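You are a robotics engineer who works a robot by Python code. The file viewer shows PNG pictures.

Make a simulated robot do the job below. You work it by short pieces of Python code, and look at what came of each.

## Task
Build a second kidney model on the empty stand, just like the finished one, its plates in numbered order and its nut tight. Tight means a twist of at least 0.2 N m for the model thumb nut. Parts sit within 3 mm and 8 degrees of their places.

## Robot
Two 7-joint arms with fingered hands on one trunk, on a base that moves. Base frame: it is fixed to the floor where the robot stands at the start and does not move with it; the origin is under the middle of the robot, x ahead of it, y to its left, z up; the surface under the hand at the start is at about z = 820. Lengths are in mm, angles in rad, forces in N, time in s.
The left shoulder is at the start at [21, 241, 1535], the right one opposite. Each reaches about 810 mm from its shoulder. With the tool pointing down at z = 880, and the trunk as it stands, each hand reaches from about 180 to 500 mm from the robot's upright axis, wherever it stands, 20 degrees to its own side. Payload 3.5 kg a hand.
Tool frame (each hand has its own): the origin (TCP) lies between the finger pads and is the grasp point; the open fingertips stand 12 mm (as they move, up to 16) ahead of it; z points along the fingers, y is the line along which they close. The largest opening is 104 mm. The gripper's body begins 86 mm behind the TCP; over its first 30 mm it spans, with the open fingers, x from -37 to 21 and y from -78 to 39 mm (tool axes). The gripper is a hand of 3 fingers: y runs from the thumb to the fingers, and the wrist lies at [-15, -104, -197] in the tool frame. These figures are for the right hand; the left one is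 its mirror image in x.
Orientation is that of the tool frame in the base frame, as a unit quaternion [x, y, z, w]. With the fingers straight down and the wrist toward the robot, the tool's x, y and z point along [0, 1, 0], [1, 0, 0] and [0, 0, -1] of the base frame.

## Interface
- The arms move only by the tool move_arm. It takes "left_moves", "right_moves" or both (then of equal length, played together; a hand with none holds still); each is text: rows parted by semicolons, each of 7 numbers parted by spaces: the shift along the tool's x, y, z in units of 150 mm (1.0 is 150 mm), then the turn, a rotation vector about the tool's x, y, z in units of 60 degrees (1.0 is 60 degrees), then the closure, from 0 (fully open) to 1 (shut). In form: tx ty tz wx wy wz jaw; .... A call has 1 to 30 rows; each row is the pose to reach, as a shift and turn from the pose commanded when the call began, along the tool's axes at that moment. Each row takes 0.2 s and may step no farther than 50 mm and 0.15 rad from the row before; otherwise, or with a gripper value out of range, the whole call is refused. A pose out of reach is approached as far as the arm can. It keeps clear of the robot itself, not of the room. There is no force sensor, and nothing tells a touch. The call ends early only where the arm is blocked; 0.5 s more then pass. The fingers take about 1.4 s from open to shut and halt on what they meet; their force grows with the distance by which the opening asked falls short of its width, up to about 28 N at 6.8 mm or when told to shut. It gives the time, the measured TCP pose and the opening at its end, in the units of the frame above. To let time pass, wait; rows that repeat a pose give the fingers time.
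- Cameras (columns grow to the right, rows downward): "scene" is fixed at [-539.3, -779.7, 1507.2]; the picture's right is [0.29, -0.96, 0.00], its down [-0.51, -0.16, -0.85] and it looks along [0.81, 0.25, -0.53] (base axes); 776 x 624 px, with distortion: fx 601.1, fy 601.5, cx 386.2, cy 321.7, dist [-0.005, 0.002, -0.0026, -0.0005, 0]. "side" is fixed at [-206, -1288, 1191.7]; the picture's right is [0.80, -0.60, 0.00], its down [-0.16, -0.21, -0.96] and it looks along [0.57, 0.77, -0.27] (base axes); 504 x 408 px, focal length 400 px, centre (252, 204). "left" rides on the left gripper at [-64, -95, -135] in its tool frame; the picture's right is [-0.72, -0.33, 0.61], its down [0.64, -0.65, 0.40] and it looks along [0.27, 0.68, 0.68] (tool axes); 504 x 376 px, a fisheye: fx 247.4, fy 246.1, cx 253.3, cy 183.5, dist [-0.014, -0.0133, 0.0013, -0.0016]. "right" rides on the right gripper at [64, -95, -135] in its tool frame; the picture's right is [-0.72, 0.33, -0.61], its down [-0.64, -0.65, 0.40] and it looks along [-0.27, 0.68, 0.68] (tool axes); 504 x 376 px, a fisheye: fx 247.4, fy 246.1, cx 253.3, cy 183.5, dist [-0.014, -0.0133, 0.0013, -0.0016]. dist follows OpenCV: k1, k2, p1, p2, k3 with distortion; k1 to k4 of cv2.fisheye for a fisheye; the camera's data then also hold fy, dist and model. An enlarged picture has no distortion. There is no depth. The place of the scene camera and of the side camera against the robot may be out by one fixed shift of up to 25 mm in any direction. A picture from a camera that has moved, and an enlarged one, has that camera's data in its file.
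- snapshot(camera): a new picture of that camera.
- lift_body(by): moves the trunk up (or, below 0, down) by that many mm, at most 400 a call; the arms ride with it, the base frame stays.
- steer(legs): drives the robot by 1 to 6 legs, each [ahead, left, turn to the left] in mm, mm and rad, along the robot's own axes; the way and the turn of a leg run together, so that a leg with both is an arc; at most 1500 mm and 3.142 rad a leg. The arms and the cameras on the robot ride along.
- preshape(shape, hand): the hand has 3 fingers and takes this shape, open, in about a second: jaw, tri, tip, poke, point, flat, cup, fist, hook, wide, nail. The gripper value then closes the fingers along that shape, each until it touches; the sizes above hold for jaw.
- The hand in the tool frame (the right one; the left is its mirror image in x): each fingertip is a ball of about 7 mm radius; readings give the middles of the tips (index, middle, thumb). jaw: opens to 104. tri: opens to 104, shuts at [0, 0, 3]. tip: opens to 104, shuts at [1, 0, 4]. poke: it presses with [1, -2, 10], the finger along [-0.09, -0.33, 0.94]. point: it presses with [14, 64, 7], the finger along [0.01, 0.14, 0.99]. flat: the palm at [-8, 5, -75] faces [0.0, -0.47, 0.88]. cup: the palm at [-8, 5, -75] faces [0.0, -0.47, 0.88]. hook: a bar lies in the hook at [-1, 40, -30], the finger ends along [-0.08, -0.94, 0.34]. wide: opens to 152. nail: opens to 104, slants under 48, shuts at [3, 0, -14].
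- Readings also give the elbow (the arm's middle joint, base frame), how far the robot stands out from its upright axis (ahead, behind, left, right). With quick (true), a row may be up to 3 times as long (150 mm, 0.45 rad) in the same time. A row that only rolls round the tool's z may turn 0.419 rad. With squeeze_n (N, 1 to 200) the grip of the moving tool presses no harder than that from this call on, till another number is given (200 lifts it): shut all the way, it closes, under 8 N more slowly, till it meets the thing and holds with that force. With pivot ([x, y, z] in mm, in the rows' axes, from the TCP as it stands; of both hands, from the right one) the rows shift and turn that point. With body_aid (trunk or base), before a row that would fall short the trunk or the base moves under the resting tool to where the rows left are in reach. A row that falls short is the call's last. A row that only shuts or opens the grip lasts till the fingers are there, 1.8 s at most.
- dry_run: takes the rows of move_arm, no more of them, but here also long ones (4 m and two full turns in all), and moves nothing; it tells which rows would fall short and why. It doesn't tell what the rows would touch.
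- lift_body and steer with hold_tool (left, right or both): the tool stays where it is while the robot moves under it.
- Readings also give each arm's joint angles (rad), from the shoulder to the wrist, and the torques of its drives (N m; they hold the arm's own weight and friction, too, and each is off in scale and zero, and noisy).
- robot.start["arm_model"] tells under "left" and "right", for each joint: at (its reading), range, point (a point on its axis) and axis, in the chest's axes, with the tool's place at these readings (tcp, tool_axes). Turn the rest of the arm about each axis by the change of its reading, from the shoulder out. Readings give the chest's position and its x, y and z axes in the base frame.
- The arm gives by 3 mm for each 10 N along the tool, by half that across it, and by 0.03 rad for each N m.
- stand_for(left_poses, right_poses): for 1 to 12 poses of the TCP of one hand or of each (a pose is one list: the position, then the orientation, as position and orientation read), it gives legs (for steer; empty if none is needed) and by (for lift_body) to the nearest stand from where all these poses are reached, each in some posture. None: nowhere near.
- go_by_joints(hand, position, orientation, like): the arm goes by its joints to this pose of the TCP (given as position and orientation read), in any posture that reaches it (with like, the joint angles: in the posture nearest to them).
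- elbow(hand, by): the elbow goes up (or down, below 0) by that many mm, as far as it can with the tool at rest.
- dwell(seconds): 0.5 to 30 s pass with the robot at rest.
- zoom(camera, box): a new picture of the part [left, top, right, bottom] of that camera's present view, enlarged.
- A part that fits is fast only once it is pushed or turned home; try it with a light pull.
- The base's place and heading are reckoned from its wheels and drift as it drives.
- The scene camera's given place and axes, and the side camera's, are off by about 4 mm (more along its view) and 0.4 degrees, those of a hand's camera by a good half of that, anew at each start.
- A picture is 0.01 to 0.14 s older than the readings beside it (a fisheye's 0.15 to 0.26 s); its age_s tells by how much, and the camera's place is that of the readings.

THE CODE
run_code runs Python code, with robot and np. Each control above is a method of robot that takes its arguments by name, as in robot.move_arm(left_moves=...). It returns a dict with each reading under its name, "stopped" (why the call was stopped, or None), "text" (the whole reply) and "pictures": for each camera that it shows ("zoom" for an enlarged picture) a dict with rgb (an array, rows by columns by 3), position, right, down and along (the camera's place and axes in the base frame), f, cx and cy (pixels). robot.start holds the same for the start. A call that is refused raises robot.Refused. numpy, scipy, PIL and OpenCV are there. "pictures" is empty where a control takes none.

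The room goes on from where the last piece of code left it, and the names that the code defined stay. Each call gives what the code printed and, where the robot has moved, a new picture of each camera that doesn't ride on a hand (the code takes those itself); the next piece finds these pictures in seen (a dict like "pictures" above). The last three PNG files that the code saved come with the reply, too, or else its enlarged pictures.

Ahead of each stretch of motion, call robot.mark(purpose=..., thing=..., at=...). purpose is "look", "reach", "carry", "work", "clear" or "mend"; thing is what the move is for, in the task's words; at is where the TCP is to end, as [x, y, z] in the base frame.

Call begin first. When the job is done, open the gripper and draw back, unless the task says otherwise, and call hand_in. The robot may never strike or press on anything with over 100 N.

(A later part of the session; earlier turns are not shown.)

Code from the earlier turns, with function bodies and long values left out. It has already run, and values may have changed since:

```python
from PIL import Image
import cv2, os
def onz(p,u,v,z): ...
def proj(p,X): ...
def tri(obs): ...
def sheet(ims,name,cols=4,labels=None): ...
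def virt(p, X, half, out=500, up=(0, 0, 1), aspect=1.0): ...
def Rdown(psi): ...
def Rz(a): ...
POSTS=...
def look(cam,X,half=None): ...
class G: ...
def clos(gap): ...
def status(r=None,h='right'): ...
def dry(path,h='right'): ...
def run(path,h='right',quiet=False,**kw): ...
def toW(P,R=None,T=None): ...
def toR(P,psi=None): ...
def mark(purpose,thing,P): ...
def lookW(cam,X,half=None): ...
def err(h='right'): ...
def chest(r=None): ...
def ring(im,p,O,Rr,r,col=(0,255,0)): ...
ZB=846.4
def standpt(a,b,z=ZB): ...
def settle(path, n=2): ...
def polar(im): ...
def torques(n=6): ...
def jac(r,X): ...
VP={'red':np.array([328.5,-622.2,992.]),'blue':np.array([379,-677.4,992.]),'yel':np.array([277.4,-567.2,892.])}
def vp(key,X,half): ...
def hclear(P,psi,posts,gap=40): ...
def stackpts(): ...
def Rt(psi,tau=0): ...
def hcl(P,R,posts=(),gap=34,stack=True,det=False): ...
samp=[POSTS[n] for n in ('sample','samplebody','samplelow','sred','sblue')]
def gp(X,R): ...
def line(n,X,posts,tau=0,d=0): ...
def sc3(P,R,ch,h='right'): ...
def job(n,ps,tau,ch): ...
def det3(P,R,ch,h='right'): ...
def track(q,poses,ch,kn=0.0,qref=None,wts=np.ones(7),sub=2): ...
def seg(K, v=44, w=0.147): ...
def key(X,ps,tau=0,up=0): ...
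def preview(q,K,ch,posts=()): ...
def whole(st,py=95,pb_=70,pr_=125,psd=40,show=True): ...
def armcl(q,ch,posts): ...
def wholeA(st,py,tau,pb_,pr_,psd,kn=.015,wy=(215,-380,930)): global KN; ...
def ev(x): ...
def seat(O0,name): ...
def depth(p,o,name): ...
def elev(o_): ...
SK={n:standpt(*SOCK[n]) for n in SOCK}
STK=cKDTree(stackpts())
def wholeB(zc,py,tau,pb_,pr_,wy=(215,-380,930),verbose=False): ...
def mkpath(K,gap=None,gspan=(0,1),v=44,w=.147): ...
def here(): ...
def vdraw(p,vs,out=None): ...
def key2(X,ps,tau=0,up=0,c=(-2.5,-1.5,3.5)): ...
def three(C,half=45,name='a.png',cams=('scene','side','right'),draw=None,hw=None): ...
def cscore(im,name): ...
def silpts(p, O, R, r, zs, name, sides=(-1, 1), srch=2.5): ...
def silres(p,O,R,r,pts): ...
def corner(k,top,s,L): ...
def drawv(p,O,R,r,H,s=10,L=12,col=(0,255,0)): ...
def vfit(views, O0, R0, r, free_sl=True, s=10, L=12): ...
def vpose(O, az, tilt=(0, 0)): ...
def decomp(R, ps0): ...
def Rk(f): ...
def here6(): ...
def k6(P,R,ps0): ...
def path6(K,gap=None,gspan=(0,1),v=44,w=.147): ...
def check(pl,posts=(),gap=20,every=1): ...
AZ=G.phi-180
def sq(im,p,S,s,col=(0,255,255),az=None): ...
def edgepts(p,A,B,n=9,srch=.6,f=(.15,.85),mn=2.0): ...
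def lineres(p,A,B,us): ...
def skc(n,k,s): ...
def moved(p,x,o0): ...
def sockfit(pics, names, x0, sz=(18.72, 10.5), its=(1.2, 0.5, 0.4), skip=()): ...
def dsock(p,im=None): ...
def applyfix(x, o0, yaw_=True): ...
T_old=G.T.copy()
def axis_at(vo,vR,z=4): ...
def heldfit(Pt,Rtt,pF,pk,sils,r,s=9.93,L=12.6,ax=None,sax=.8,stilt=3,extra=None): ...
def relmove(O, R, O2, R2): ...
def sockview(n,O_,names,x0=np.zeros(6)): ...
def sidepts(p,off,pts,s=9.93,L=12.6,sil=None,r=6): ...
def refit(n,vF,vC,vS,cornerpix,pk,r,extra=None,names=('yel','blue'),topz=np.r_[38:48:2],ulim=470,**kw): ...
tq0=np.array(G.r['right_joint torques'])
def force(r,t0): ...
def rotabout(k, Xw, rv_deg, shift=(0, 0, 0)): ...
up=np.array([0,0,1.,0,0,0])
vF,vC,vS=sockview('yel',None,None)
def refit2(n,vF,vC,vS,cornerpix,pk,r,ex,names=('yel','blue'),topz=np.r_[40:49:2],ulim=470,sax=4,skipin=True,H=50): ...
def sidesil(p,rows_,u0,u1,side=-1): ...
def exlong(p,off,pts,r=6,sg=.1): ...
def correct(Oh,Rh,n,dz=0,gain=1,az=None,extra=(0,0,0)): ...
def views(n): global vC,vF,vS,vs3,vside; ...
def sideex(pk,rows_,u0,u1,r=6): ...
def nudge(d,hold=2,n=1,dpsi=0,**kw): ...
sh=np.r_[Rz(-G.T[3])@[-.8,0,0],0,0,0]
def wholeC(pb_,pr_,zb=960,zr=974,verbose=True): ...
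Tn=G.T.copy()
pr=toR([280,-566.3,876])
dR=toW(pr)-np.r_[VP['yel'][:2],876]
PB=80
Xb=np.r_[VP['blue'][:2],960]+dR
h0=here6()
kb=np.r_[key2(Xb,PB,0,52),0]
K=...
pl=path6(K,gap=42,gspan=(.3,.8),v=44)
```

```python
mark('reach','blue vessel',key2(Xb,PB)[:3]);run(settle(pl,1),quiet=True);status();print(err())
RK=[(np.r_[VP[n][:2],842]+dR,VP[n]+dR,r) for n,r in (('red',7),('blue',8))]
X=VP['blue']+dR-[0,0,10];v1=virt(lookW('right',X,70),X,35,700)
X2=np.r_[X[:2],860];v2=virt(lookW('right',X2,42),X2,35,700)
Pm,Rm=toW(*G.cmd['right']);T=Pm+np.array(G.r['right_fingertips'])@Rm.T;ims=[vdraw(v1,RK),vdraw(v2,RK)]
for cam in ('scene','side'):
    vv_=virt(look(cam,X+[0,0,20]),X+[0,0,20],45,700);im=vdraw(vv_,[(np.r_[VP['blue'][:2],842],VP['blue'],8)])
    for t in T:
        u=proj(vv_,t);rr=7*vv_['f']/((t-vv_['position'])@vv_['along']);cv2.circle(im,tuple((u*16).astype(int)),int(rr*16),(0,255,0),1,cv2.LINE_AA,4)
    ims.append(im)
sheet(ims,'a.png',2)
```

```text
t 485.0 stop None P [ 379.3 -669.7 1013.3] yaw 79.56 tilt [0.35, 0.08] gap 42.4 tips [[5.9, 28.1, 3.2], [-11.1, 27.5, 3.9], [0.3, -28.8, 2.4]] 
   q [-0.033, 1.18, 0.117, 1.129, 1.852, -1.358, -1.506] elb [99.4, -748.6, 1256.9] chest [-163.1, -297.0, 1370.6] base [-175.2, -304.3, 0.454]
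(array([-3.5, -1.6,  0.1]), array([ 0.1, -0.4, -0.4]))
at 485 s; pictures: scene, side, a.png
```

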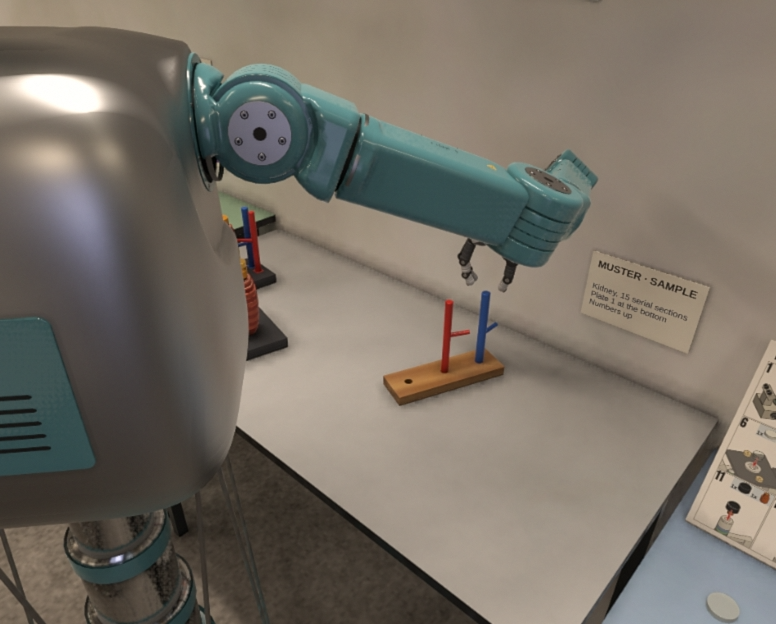

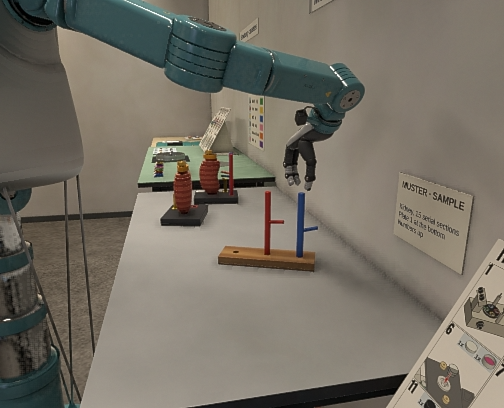

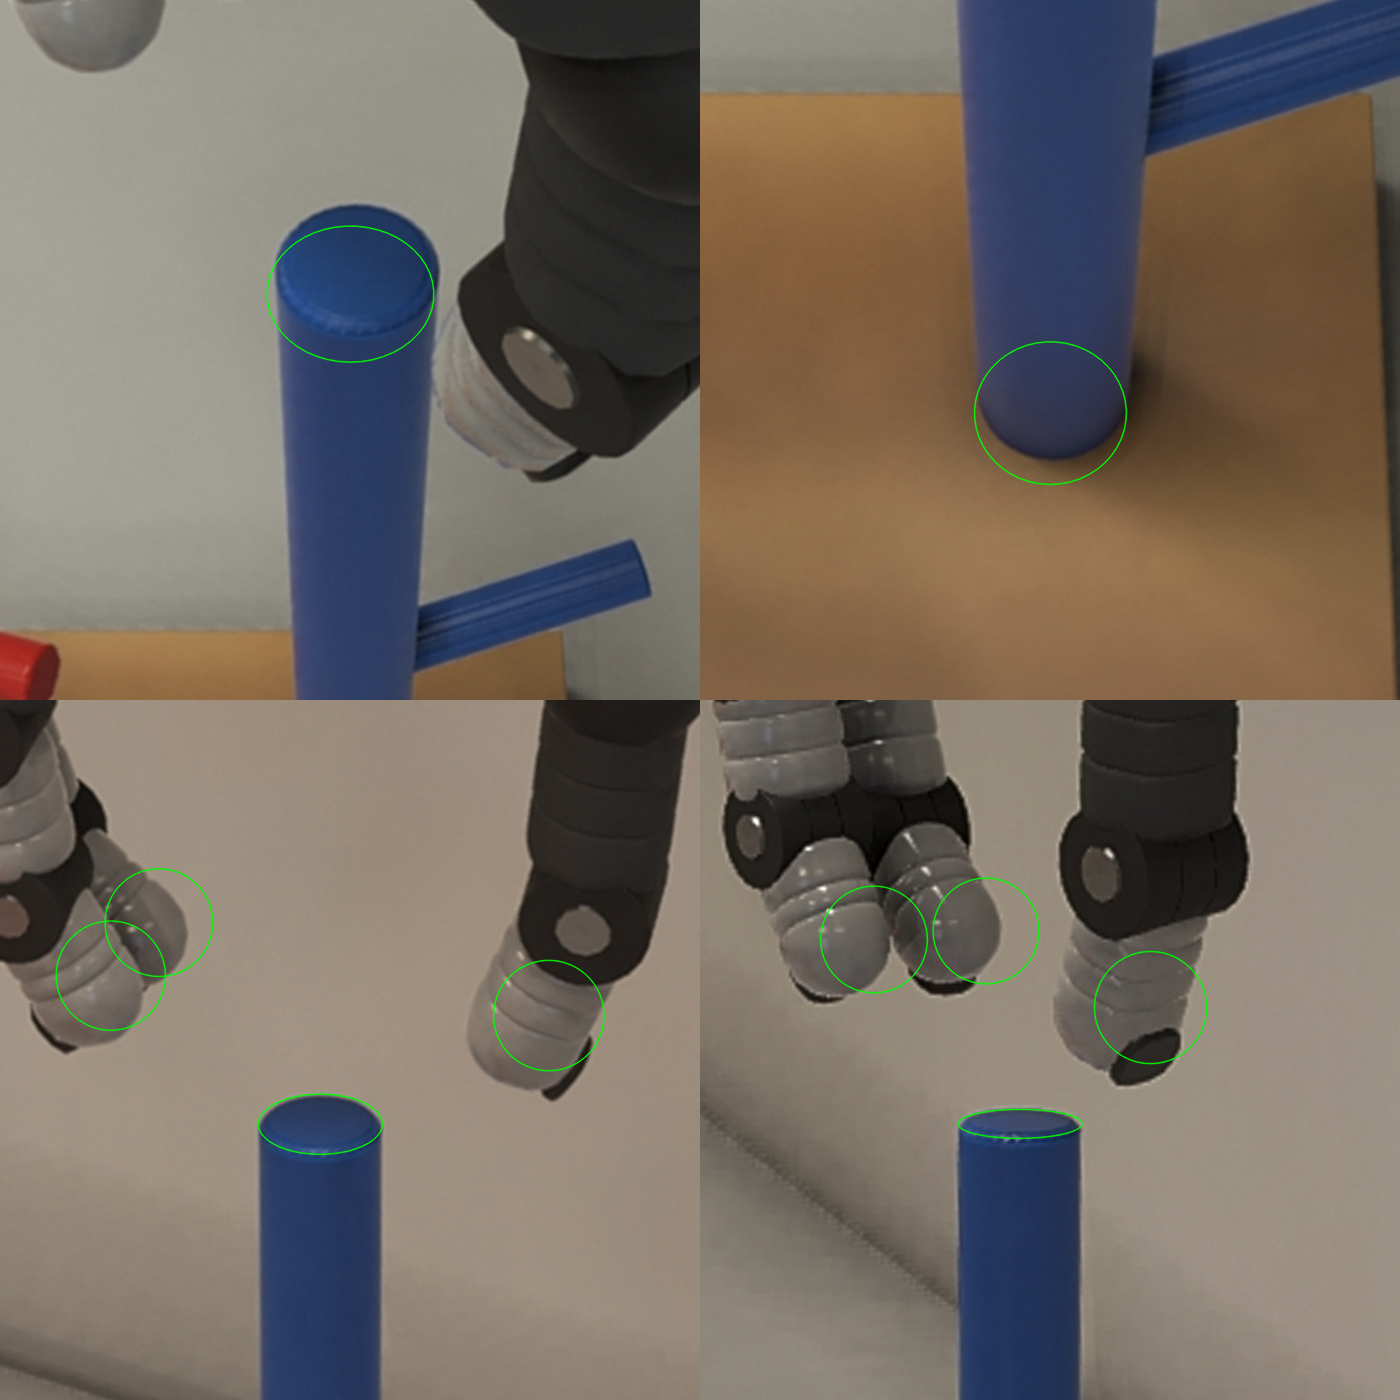

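```python
print(onz(v1,358,271,992.5),onz(v2,354.5,388,842.5),VP['blue']+dR)
print(onz(v1,358,271,993.5),onz(v2,354.5,388,843.5))
```

```text
[ 383.  -680.2  992.5] [ 383.1 -679.7  842.5] [ 380.9 -681.1  992. ]
[ 382.5 -680.7  993.5] [ 382.8 -680.   843.5]
at 485 s; pictures: none, as the robot has not moved
```

```python
Xb=np.array([383.2,-680.1,960]);k0=np.r_[key2(Xb,PB,0,0,(-2.7,.5,3.5)),0]
pl=path6([here6(),k0+[0,0,34,0,0,0],k0],gap=26,gspan=(.4,1),v=17);print(len(pl),dry(pl))
mark('reach','blue vessel',k0[:3]);run(pl+[(pl[-1][0],pl[-1][1],1.0,pl[-1][3])],squeeze_n=12);print(err())
V3=three(Xb+[-3,2,8],half=45)
```

```text
4 every row is in reach
right fingertips at the last pose, as now bent (base frame): [[382.0, -642.0, 958.0], [399.0, -645.0, 958.0], [378.0, -699.0, 959.0]]
t 487.7 stop None P [ 381.5 -670.3  962. ] yaw 79.56 tilt [0.34, -0.03] gap 8.8 tips [[6.2, 10.5, 3.9], [-10.7, 10.3, 3.7], [-0.5, -12.9, 3.3]] 
   q [0.112, 1.075, 0.003, 0.963, 1.773, -1.346, -1.625] elb [108.0, -727.2, 1227.8] chest [-163.1, -297.1, 1370.5] base [-175.2, -304.3, 0.454]
(array([-3. , -1.3,  0.8]), array([-0. , -0.3, -0.4]))
at 488 s; pictures: scene, side, a.png
```

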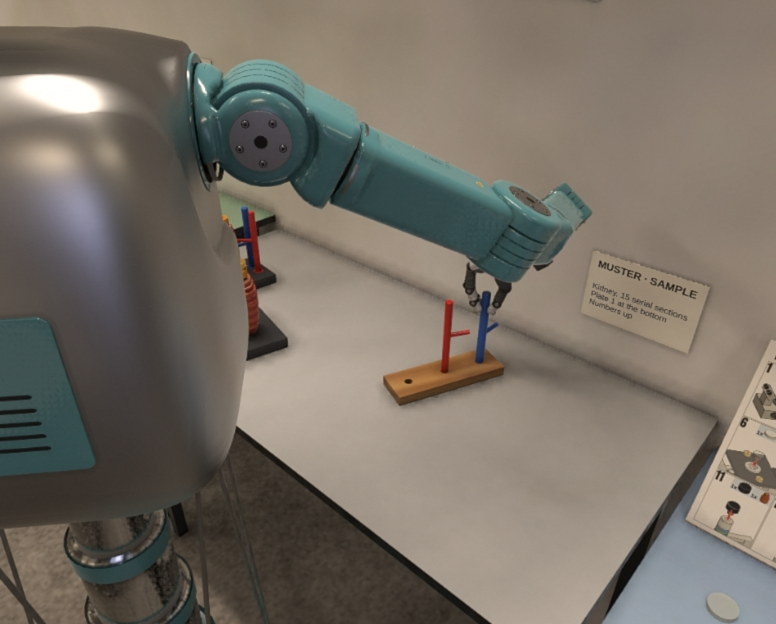

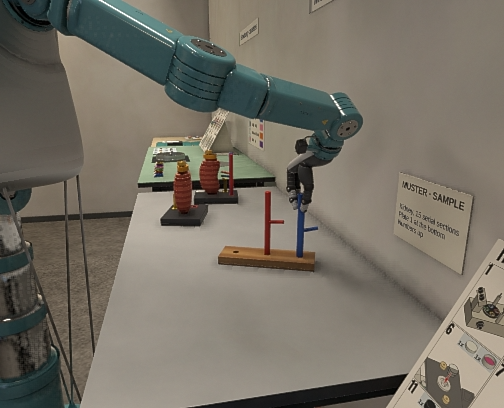

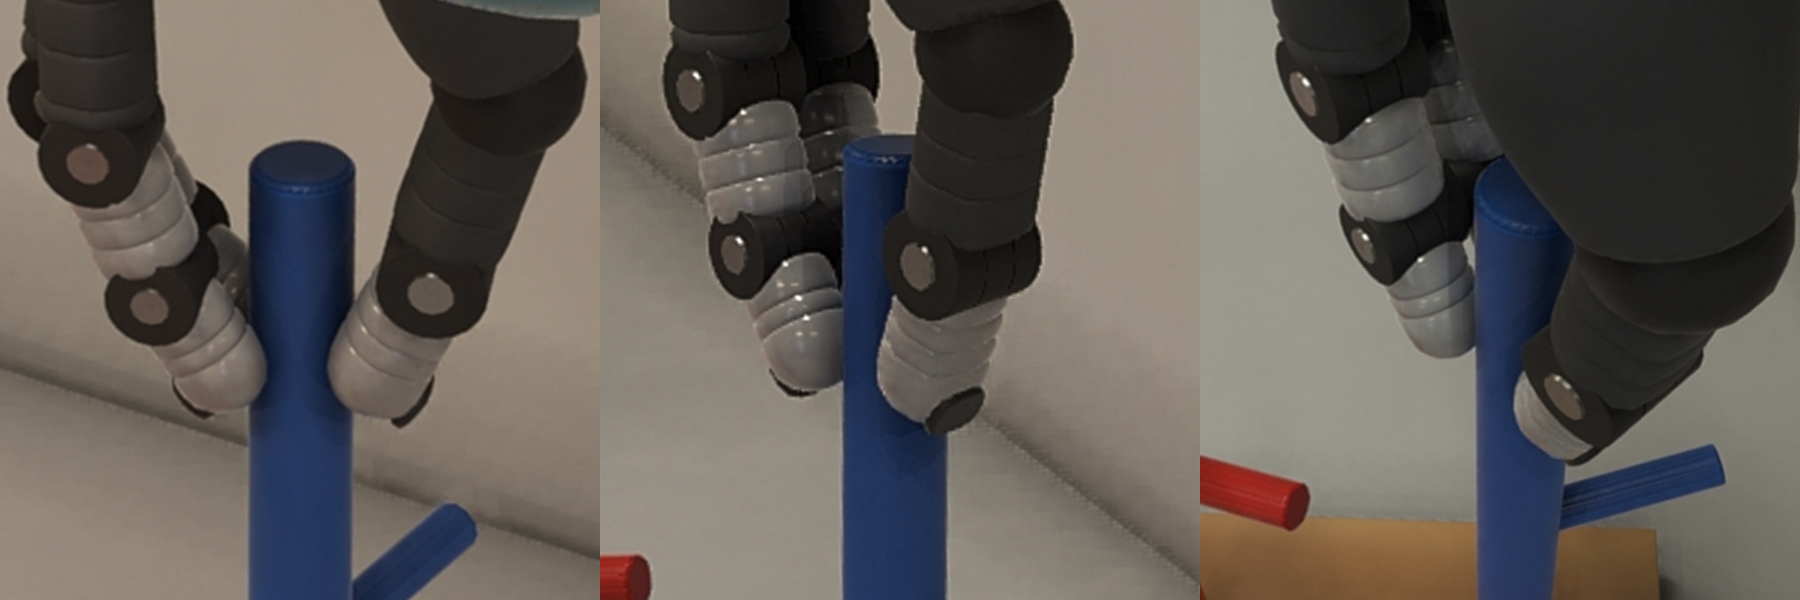

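```python
h0=here6();pl=path6([h0,h0+14*up,h0+42*up],v=11);print(len(pl),dry(pl))
mark('carry','blue vessel',key2(np.r_[SK['blue'][:2],964],PB-81)[:3]);run(settle(pl,1));print(err())
C=np.array([379,-677.4,879.]);V3=three(C,half=16,hw=42)
V3b=three(C+[0,0,75],half=100,hw=100,name='b.png')
```

```text
5 every row is in reach
right fingertips at the last pose, as now bent (base frame): [[378.0, -659.0, 1000.0], [395.0, -662.0, 1000.0], [380.0, -683.0, 1001.0]]
t 489.2 stop None P [ 383.4 -670.6 1003.8] yaw 79.56 tilt [0.34, -0.03] gap 8.1 tips [[6.2, 10.5, 3.9], [-10.7, 10.3, 3.7], [0.6, -12.6, 2.7]] 
   q [0.014, 1.152, 0.093, 1.091, 1.82, -1.367, -1.529] elb [103.7, -743.5, 1248.1] chest [-163.2, -297.1, 1370.6] base [-175.2, -304.3, 0.454]
(array([-1.1, -1.6,  0.6]), array([-0. , -0.3, -0.4]))
at 489 s; pictures: scene, side, a.png, b.png
```

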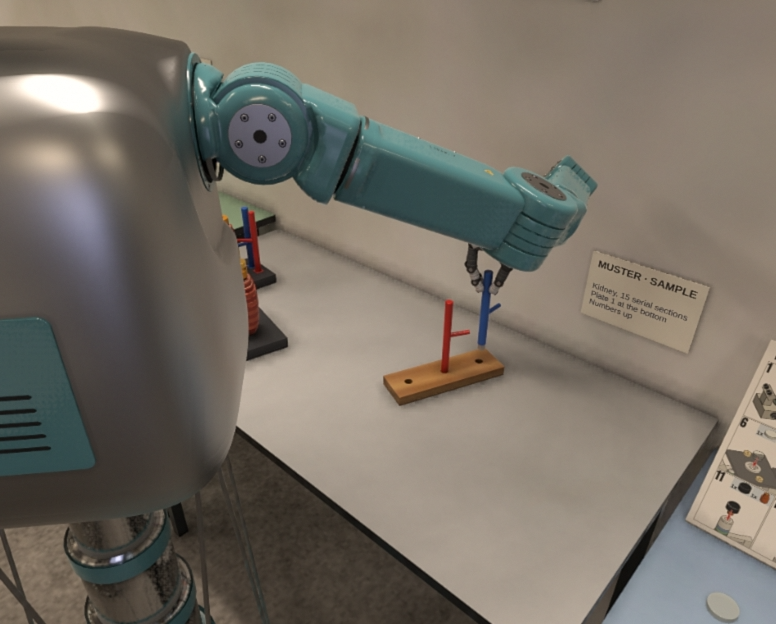

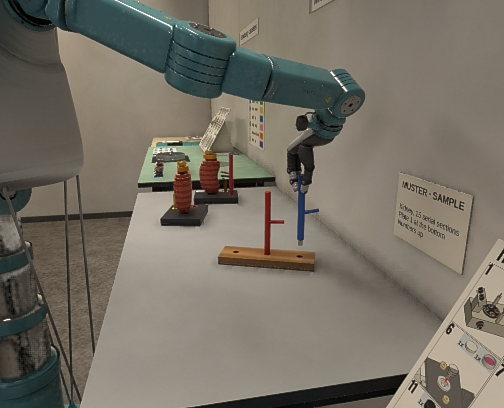

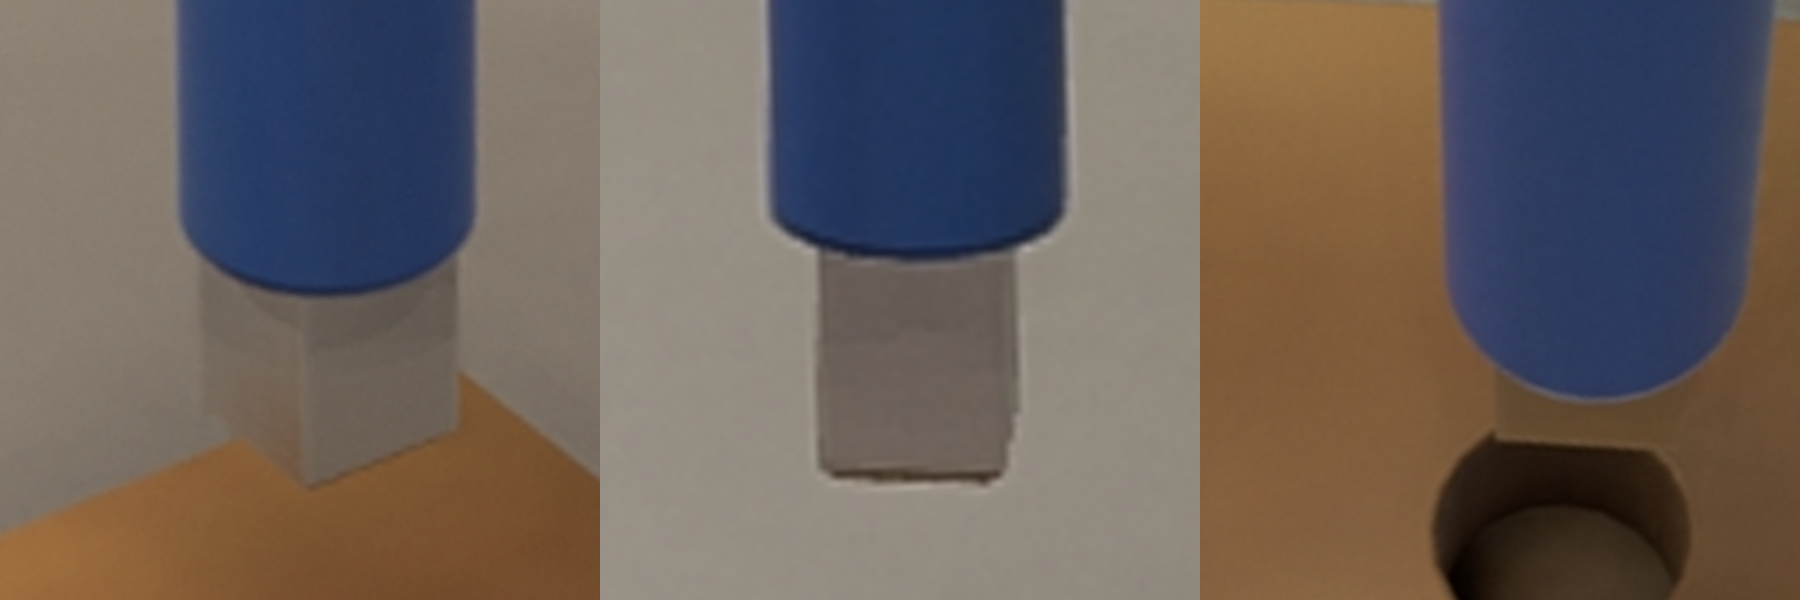

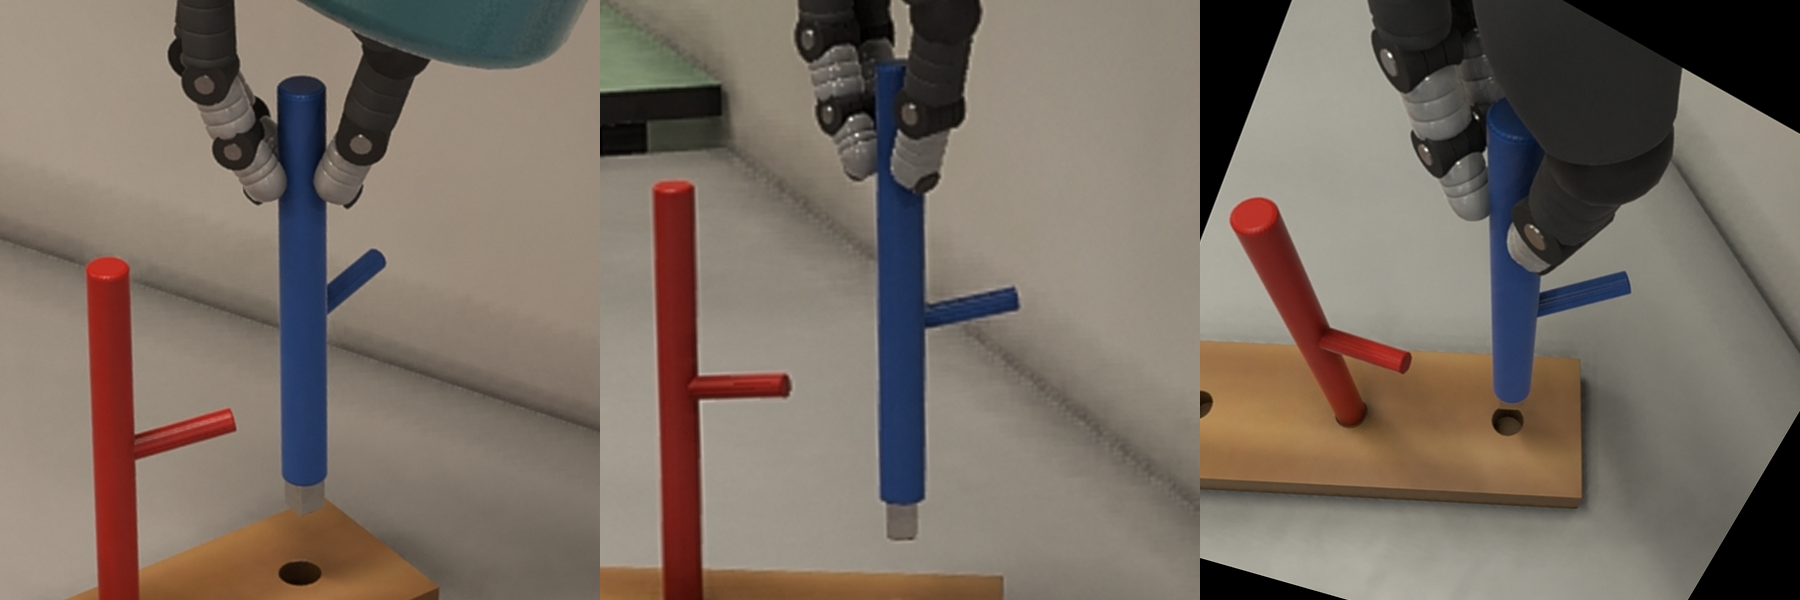

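```python
Cm=C+[0,0,75];VB=[virt(lookW(cam,Cm,75 if cam!='side' else 55),Cm,95,1200) for cam in ('scene','side')]+[virt(lookW('right',Cm-[0,0,20],90),Cm-[0,0,20],70,1200)]
O0=np.array([380,-678.,884.]);R0=Rz(np.radians(-48.5))
PK=[[(0,200,412),(0,308,489),(0,460,430)],[(0,218,464),(0,404,470),(0,418,412)],[(0,297,440)]]
SP=[silpts(VB[0],O0,np.eye(3),8,np.r_[4:55:4,85:100:4,130:146:4],'blue'),silpts(VB[1],O0,np.eye(3),8,np.r_[4:55:4,80:104:4],'blue'),silpts(VB[2],O0+[3,-3,0],np.eye(3),8,np.r_[4:50:4],'blue',srch=3)+[s_ for s_ in silpts(VB[2],O0+[3,-3,0],np.eye(3),8,np.r_[54:104:4,128:146:4],'blue',srch=3) if s_[1][0]<600]]
print([len(s_) for s_ in SP])
Ov,Rv,offs,slr=vfit([(V3[i],PK[i],VB[i],SP[i]) for i in range(3)],O0,R0,8,free_sl=False,s=9.93,L=12.6)
sheet([drawv(V3[i],Ov+offs[i],Rv,8,150,9.93,12.6) for i in range(3)],'a.png',3)
sheet([drawv(VB[i],Ov+offs[i],Rv,8,150,9.93,12.6)[:,250:950] for i in range(2)]+[drawv(VB[2],Ov,Rv,8,150,9.93,12.6)[:,400:1100]],'b.png',3)
```

```text
[42, 38, 41]
O [ 383.  -680.5  882. ] tilt [0.13, 0.45] az -47.4 s,L,r [9.93, 12.6, 7.63] sd [0.32, 0.3, 1.06] [0.04, 0.07, 0.72] rms 3.22 [-0.1, 2.2, -0.7, 0.3, 6.5, -0.2, -0.0, -0.0, 0.0]
at 489 s; pictures: a.png
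```

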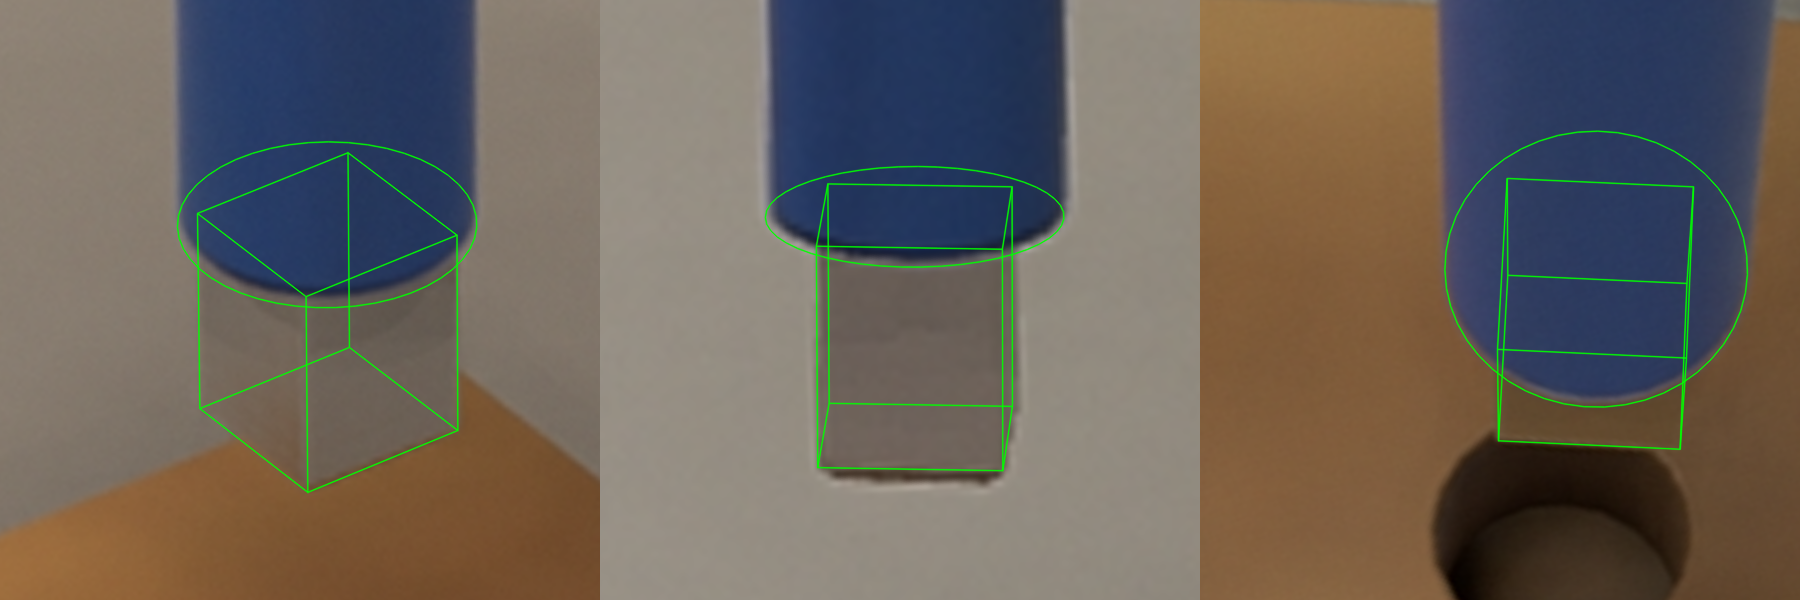

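```python
Ct=np.array([379,-678,1012.]);VT=[virt(look(cam,Ct),Ct,36,900) for cam in ('scene','side')]
Pm,Rm=toW(*G.cmd['right']);T=Pm+np.array(G.r['right_fingertips'])@Rm.T;ims=[]
for vv_ in VT:
    im=vv_['rgb'].copy();ring(im,vv_,np.array([379.5,-677.8,1034.]),np.eye(3),8)
    for t in T+[-3.5,2.3,-.5]:
        u=proj(vv_,t);rr=6.5*vv_['f']/((t-vv_['position'])@vv_['along']);cv2.circle(im,tuple((u*16).astype(int)),int(rr*16),(0,255,0),1,cv2.LINE_AA,4)
    ims.append(im)
sheet(ims,'a.png',2)
sheet([drawv(VB[i],Ov+offs[i],Rv,8,150,9.93,12.6)[:,400:1000] for i in range(2)]+[drawv(VB[2],Ov,Rv,8,150,9.93,12.6)[:,400:1150]],'b.png',3);Image.open('b.png').resize((1800,960)).save('b.png')
print(Pm,Rm.T@(Ov-Pm),axis_at(Rm.T@(Ov-Pm),Rm.T@Rv))
```

```text
[ 380.5 -680.1 1005.5] [ -2.6   0.1 123.5] [-2.7  1.1  4. ]
at 489 s; pictures: a.png, b.png
```

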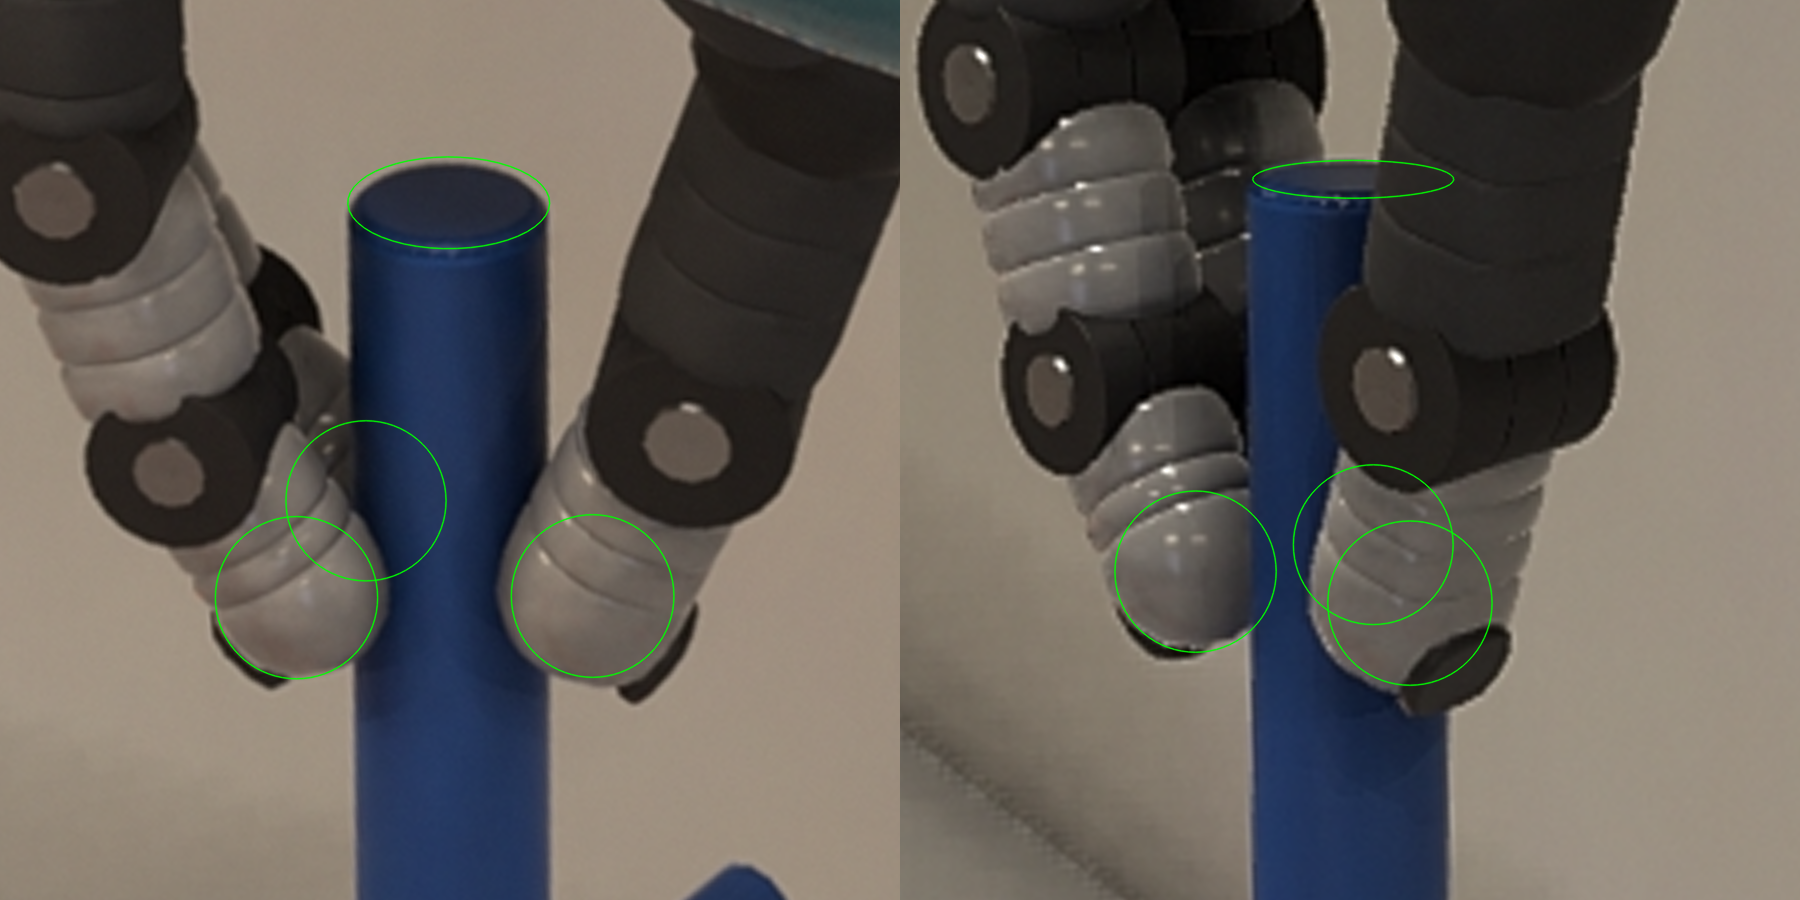

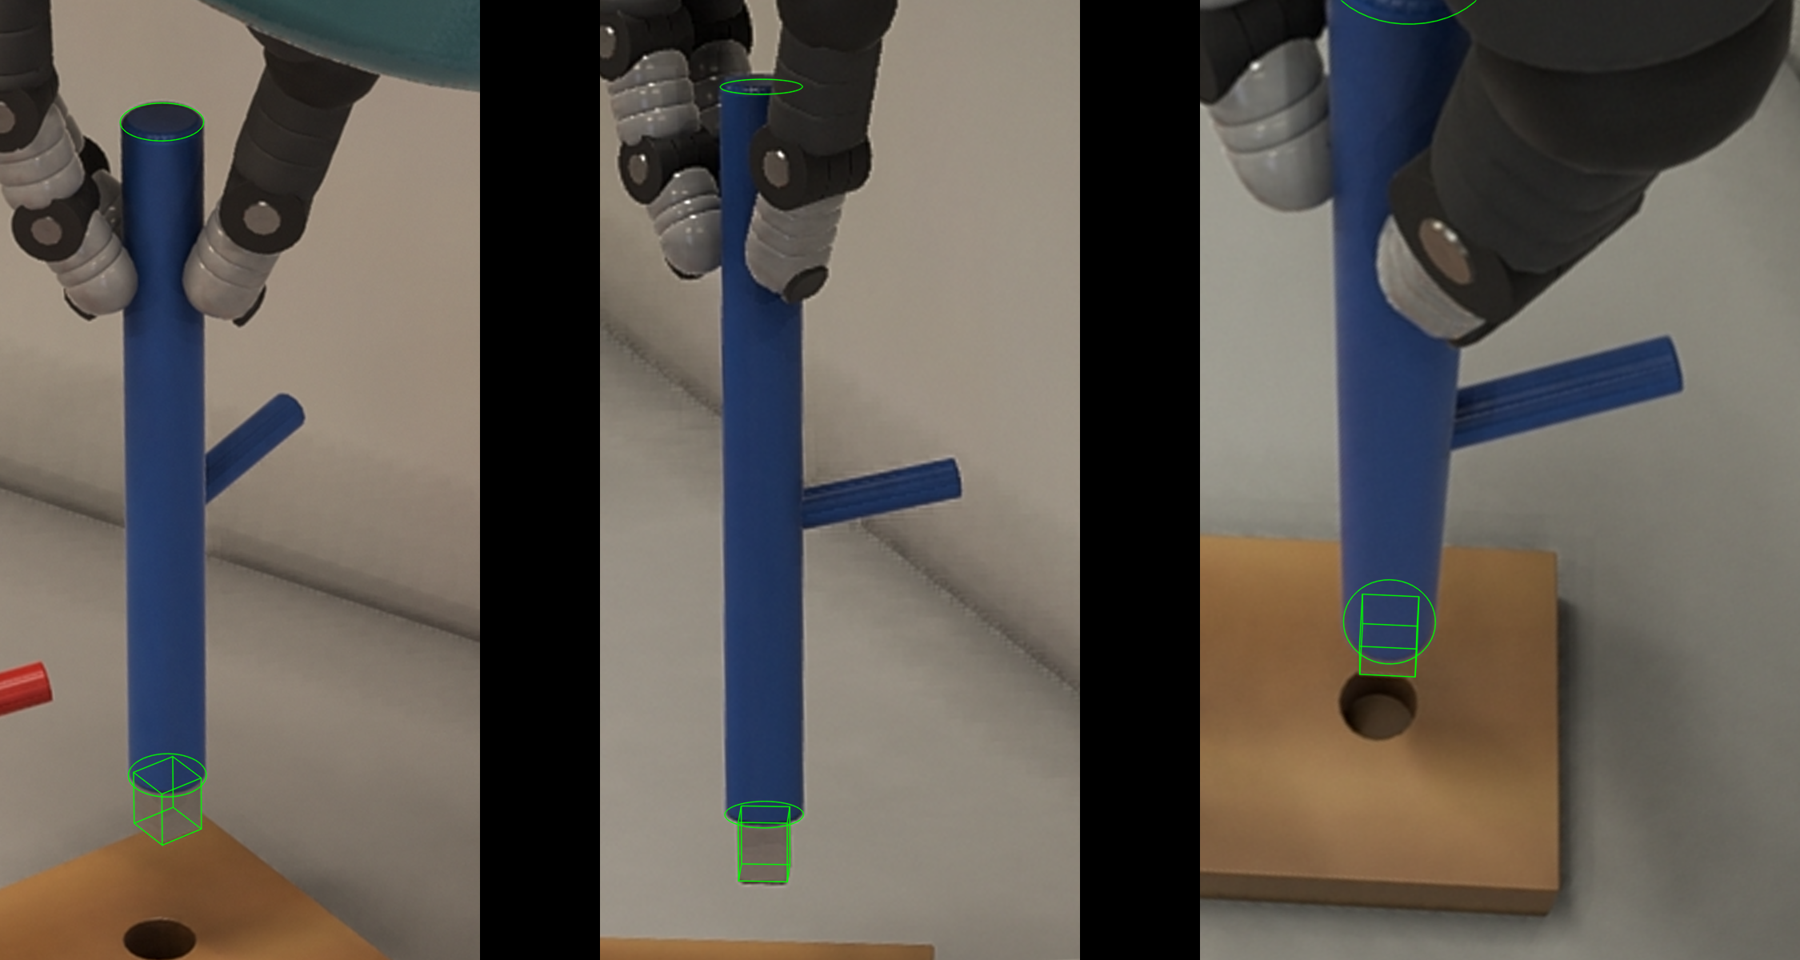

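```python
Pw,Rw=toW(*G.cmd['right']);vo=Rw.T@(Ov-Pw);d=vo-G.ct;vo=G.ct+d*(122.2-G.ct[2])/d[2];G.vo=vo;G.vR=Rw.T@Rv;print(G.vo,axis_at(G.vo,G.vR))
# branch tip, triangulated in the fixed cameras
f_=1/ (1800/2250)
ub=[(400+290*f_,408*f_),(400+(956-600)*f_,478*f_)]
Bt,e_=tri([(VB[0],*ub[0]),(VB[1],*ub[1])]);Ow=np.array([379.6,-678.3,883.5]);print(Bt,e_,Bt-Ow,np.degrees(np.arctan2(*(Bt-Ow)[1::-1])))
G.br=Rv.T@(Bt-Ow);print('branch in the vessel frame',G.br,np.degrees(np.arctan2(G.br[1],G.br[0])))
def vesselcl(P,R,r=8,H=150,posts=()):
    Pw,Rw=toW(P,R);O=Pw+Rw@G.vo;Rv_=Rw@G.vR;pts=np.r_[[O+Rv_[:,2]*z for z in np.linspace(-13,H,12)],[O+Rv_@(G.br*[f,f,1]) for f in (.5,.75,1)]];rr=np.r_[np.full(12,r),np.full(3,4.5)]
    d=STK.query(pts)[0]-rr
    for (x,y,z,r2) in list(posts)+samp: d=np.minimum(d,np.sqrt(np.maximum(np.hypot(pts[:,0]-x,pts[:,1]-y)-r2,0)**2+np.maximum(pts[:,2]-z,0)**2)-rr)
    return int(d[:12].min()),int(d[12:].min())
kS=k6(*vpose(np.r_[SK['blue'][:2]-[-.0,1.5],ZB+13.4+7],AZ),0);h0=here6();print(kS,h0)
K=[h0,np.r_[412,-600,1010,72,0,0],np.r_[440,-400,1014,42,0,0],np.r_[428,-200,1012,10,0,0],kS+[16,2,16,1,0,0],kS]
pl=path6(K,v=34);check(pl,[POSTS['red'],POSTS['yelS'],POSTS['yelSb']]);print([vesselcl(p[0],p[1],posts=[POSTS['red'],POSTS['rbr'],POSTS['yelS'],POSTS['yelSb']]) for p in pl])
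```

```text
[ -2.3  -0.3 122.2] [-2.3  0.6  4. ]
[ 411.8 -699.9  952.8] [0.3, 0.3] [ 32.2 -21.6  69.3] -33.83059547033962
branch in the vessel frame [38.   8.6 69.2] 12.753820747453583
[ 353.8 -134.6  986.7   -1.8   -0.    -0.5] [ 384.5 -669.  1003.2   80.     0.     0. ]
[ 397. -642. 1006.] psi 77 err 0 lim 0.68 arm [ 74. 218.] hand 51 [0.1, 1.13, 0.03, 1.14, 1.77, -1.33, -1.41]
[ 408. -615. 1009.] psi 74 err 0 lim 0.73 arm [ 81. 215.] hand 61 [0.14, 1.11, -0.0, 1.2, 1.72, -1.28, -1.28]
[ 415. -587. 1010.] psi 70 err 0 lim 0.79 arm [ 92. 213.] hand 65 [0.16, 1.08, -0.03, 1.28, 1.66, -1.21, -1.13]
[ 421. -558. 1011.] psi 66 err 0 lim 0.85 arm [106. 210.] hand 78 [0.19, 1.06, -0.07, 1.36, 1.58, -1.15, -0.97]
[ 427. -529. 1012.] psi 62 err 0 lim 0.91 arm [120. 207.] hand 97 [0.22, 1.04, -0.12, 1.43, 1.48, -1.1, -0.8]
[ 432. -500. 1013.] psi 58 err 0 lim 0.95 arm [135. 204.] hand 120 [0.27, 1.0, -0.18, 1.48, 1.37, -1.06, -0.62]
[ 436. -470. 1013.] psi 53 err 0 lim 0.96 arm [152. 199.] hand 141 [0.32, 0.96, -0.24, 1.53, 1.24, -1.04, -0.43]
[ 438. -441. 1014.] psi 48 err 0 lim 0.94 arm [170. 193.] hand 161 [0.37, 0.91, -0.29, 1.58, 1.1, -1.05, -0.24]
[ 440. -411. 1014.] psi 44 err 0 lim 0.91 arm [175. 185.] hand 177 [0.42, 0.85, -0.34, 1.61, 0.95, -1.07, -0.07]
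[ 440. -382. 1014.] psi 39 err 0 lim 0.89 arm [170. 176.] hand 183 [0.47, 0.78, -0.39, 1.63, 0.81, -1.11, 0.09]
[ 439. -351. 1014.] psi 34 err 0 lim 0.84 arm [167. 165.] hand 162 [0.51, 0.69, -0.43, 1.63, 0.66, -1.17, 0.24]
[ 438. -320. 1014.] psi 29 err 0 lim 0.78 arm [165. 152.] hand 140 [0.55, 0.6, -0.47, 1.62, 0.53, -1.22, 0.37]
[ 437. -290. 1013.] psi 24 err 0 lim 0.73 arm [166. 139.] hand 115 [0.6, 0.51, -0.51, 1.59, 0.4, -1.28, 0.49]
[ 435. -260. 1013.] psi 20 err 0 lim 0.68 arm [172. 126.] hand 93 [0.64, 0.41, -0.54, 1.54, 0.28, -1.33, 0.6]
[ 432. -231. 1013.] psi 15 err 0 lim 0.64 arm [162. 113.] hand 76 [0.68, 0.32, -0.57, 1.47, 0.18, -1.37, 0.7]
[ 429. -205. 1012.] psi 11 err 0 lim 0.61 arm [155. 101.] hand 66 [0.72, 0.23, -0.6, 1.39, 0.09, -1.4, 0.78]
[ 419. -177. 1011.] psi 7 err 0 lim 0.54 arm [149.  88.] hand 58 [0.75, 0.14, -0.62, 1.32, 0.0, -1.43, 0.88]
[ 398. -149. 1009.] psi 3 err 0 lim 0.45 arm [147.  73.] hand 53 [0.75, 0.04, -0.66, 1.27, -0.09, -1.48, 0.99]
[ 375. -133. 1004.] psi -0 err 0 lim 0.39 arm [148.  60.] hand 50 [0.73, -0.02, -0.68, 1.27, -0.16, -1.53, 1.07]
[ 354. -135.  987.] psi -2 err 0 lim 0.38 arm [140.  52.] hand 37 [0.67, -0.02, -0.7, 1.3, -0.21, -1.54, 1.12]
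every row is in reach
right fingertips at the last pose, as now bent (base frame): [[366.0, -130.0, 984.0], [365.0, -147.0, 984.0], [343.0, -134.0, 984.0]]
[(40, 65), (57, 76), (73, 88), (89, 99), (111, 116), (134, 135), (159, 152), (185, 171), (205, 192), (180, 204), (156, 178), (133, 154), (113, 130), (95, 109), (82, 91), (73, 77), (64, 59), (53, 33), (38, 13), (19, -1)]
at 489 s; pictures: scene, side
```

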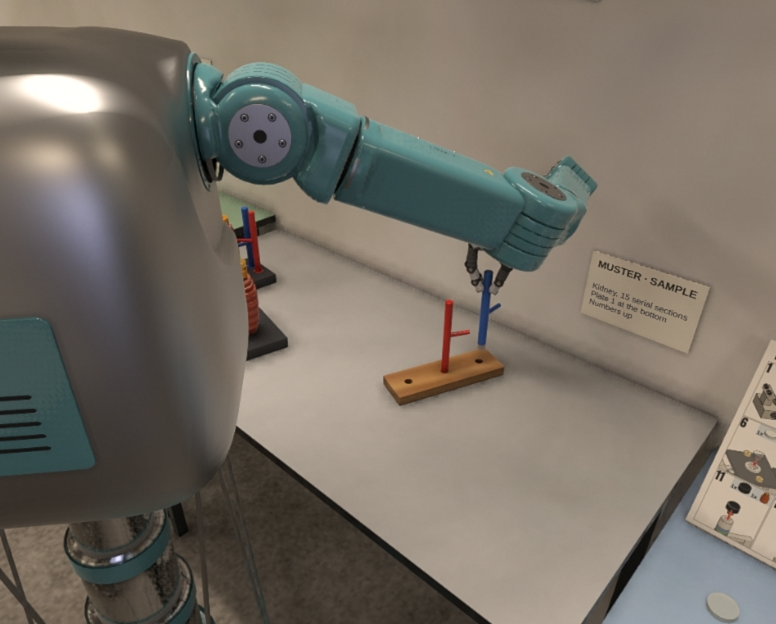

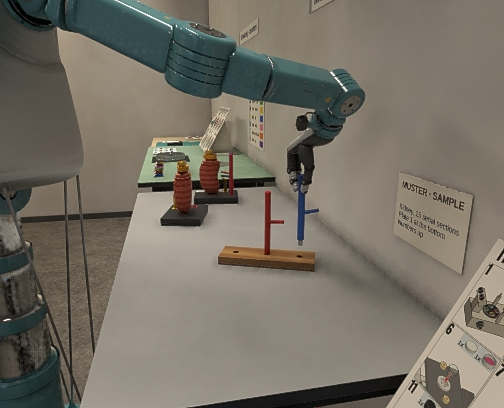

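```python
X=standpt(35,10,925);pL=lookW('left',X,62);vL=virt(pL,X,95,1200)
im=vL['rgb'].copy()
def dline(im,p,A,B,col=(0,255,0)):
    u=(proj(p,np.array([A,B]))*16).astype(int);cv2.line(im,tuple(u[0]),tuple(u[1]),col,1,cv2.LINE_AA,4)
for dz in (0,20):
    O=SK['blue']+[0,0,dz];Rv_=Rz(np.radians(AZ));dline(im,vL,O+[0,0,60],O+Rv_@G.br)
dline(im,vL,SK['blue'],SK['blue']+[0,0,150]);dline(im,vL,standpt(0,0),standpt(0,0,1008));dsock(vL,im)
Image.fromarray(im).save('a.png')
D=np.array(STK.data);L_=(D-standpt(0,0,0))@Rz(np.radians(G.phi))
for z in range(860,1000,10):
    m=abs(L_[:,2]-z)<5
    if m.any(): print(z,L_[m,0].min().round(),L_[m,0].max().round(),L_[m,1].min().round(),L_[m,1].max().round())
```

```text
860 -25.0 36.0 -21.0 21.0
870 -29.0 37.0 -23.0 23.0
880 -31.0 37.0 -24.0 24.0
890 -31.0 36.0 -25.0 25.0
900 -32.0 34.0 -26.0 26.0
910 -32.0 34.0 -26.0 26.0
920 -33.0 35.0 -26.0 26.0
930 -33.0 37.0 -27.0 27.0
940 -33.0 40.0 -27.0 27.0
950 -32.0 40.0 -26.0 26.0
960 -29.0 40.0 -24.0 24.0
970 -23.0 37.0 -21.0 21.0
980 -19.0 30.0 -17.0 17.0
990 -19.0 28.0 -17.0 17.0
at 489 s; pictures: a.png
```

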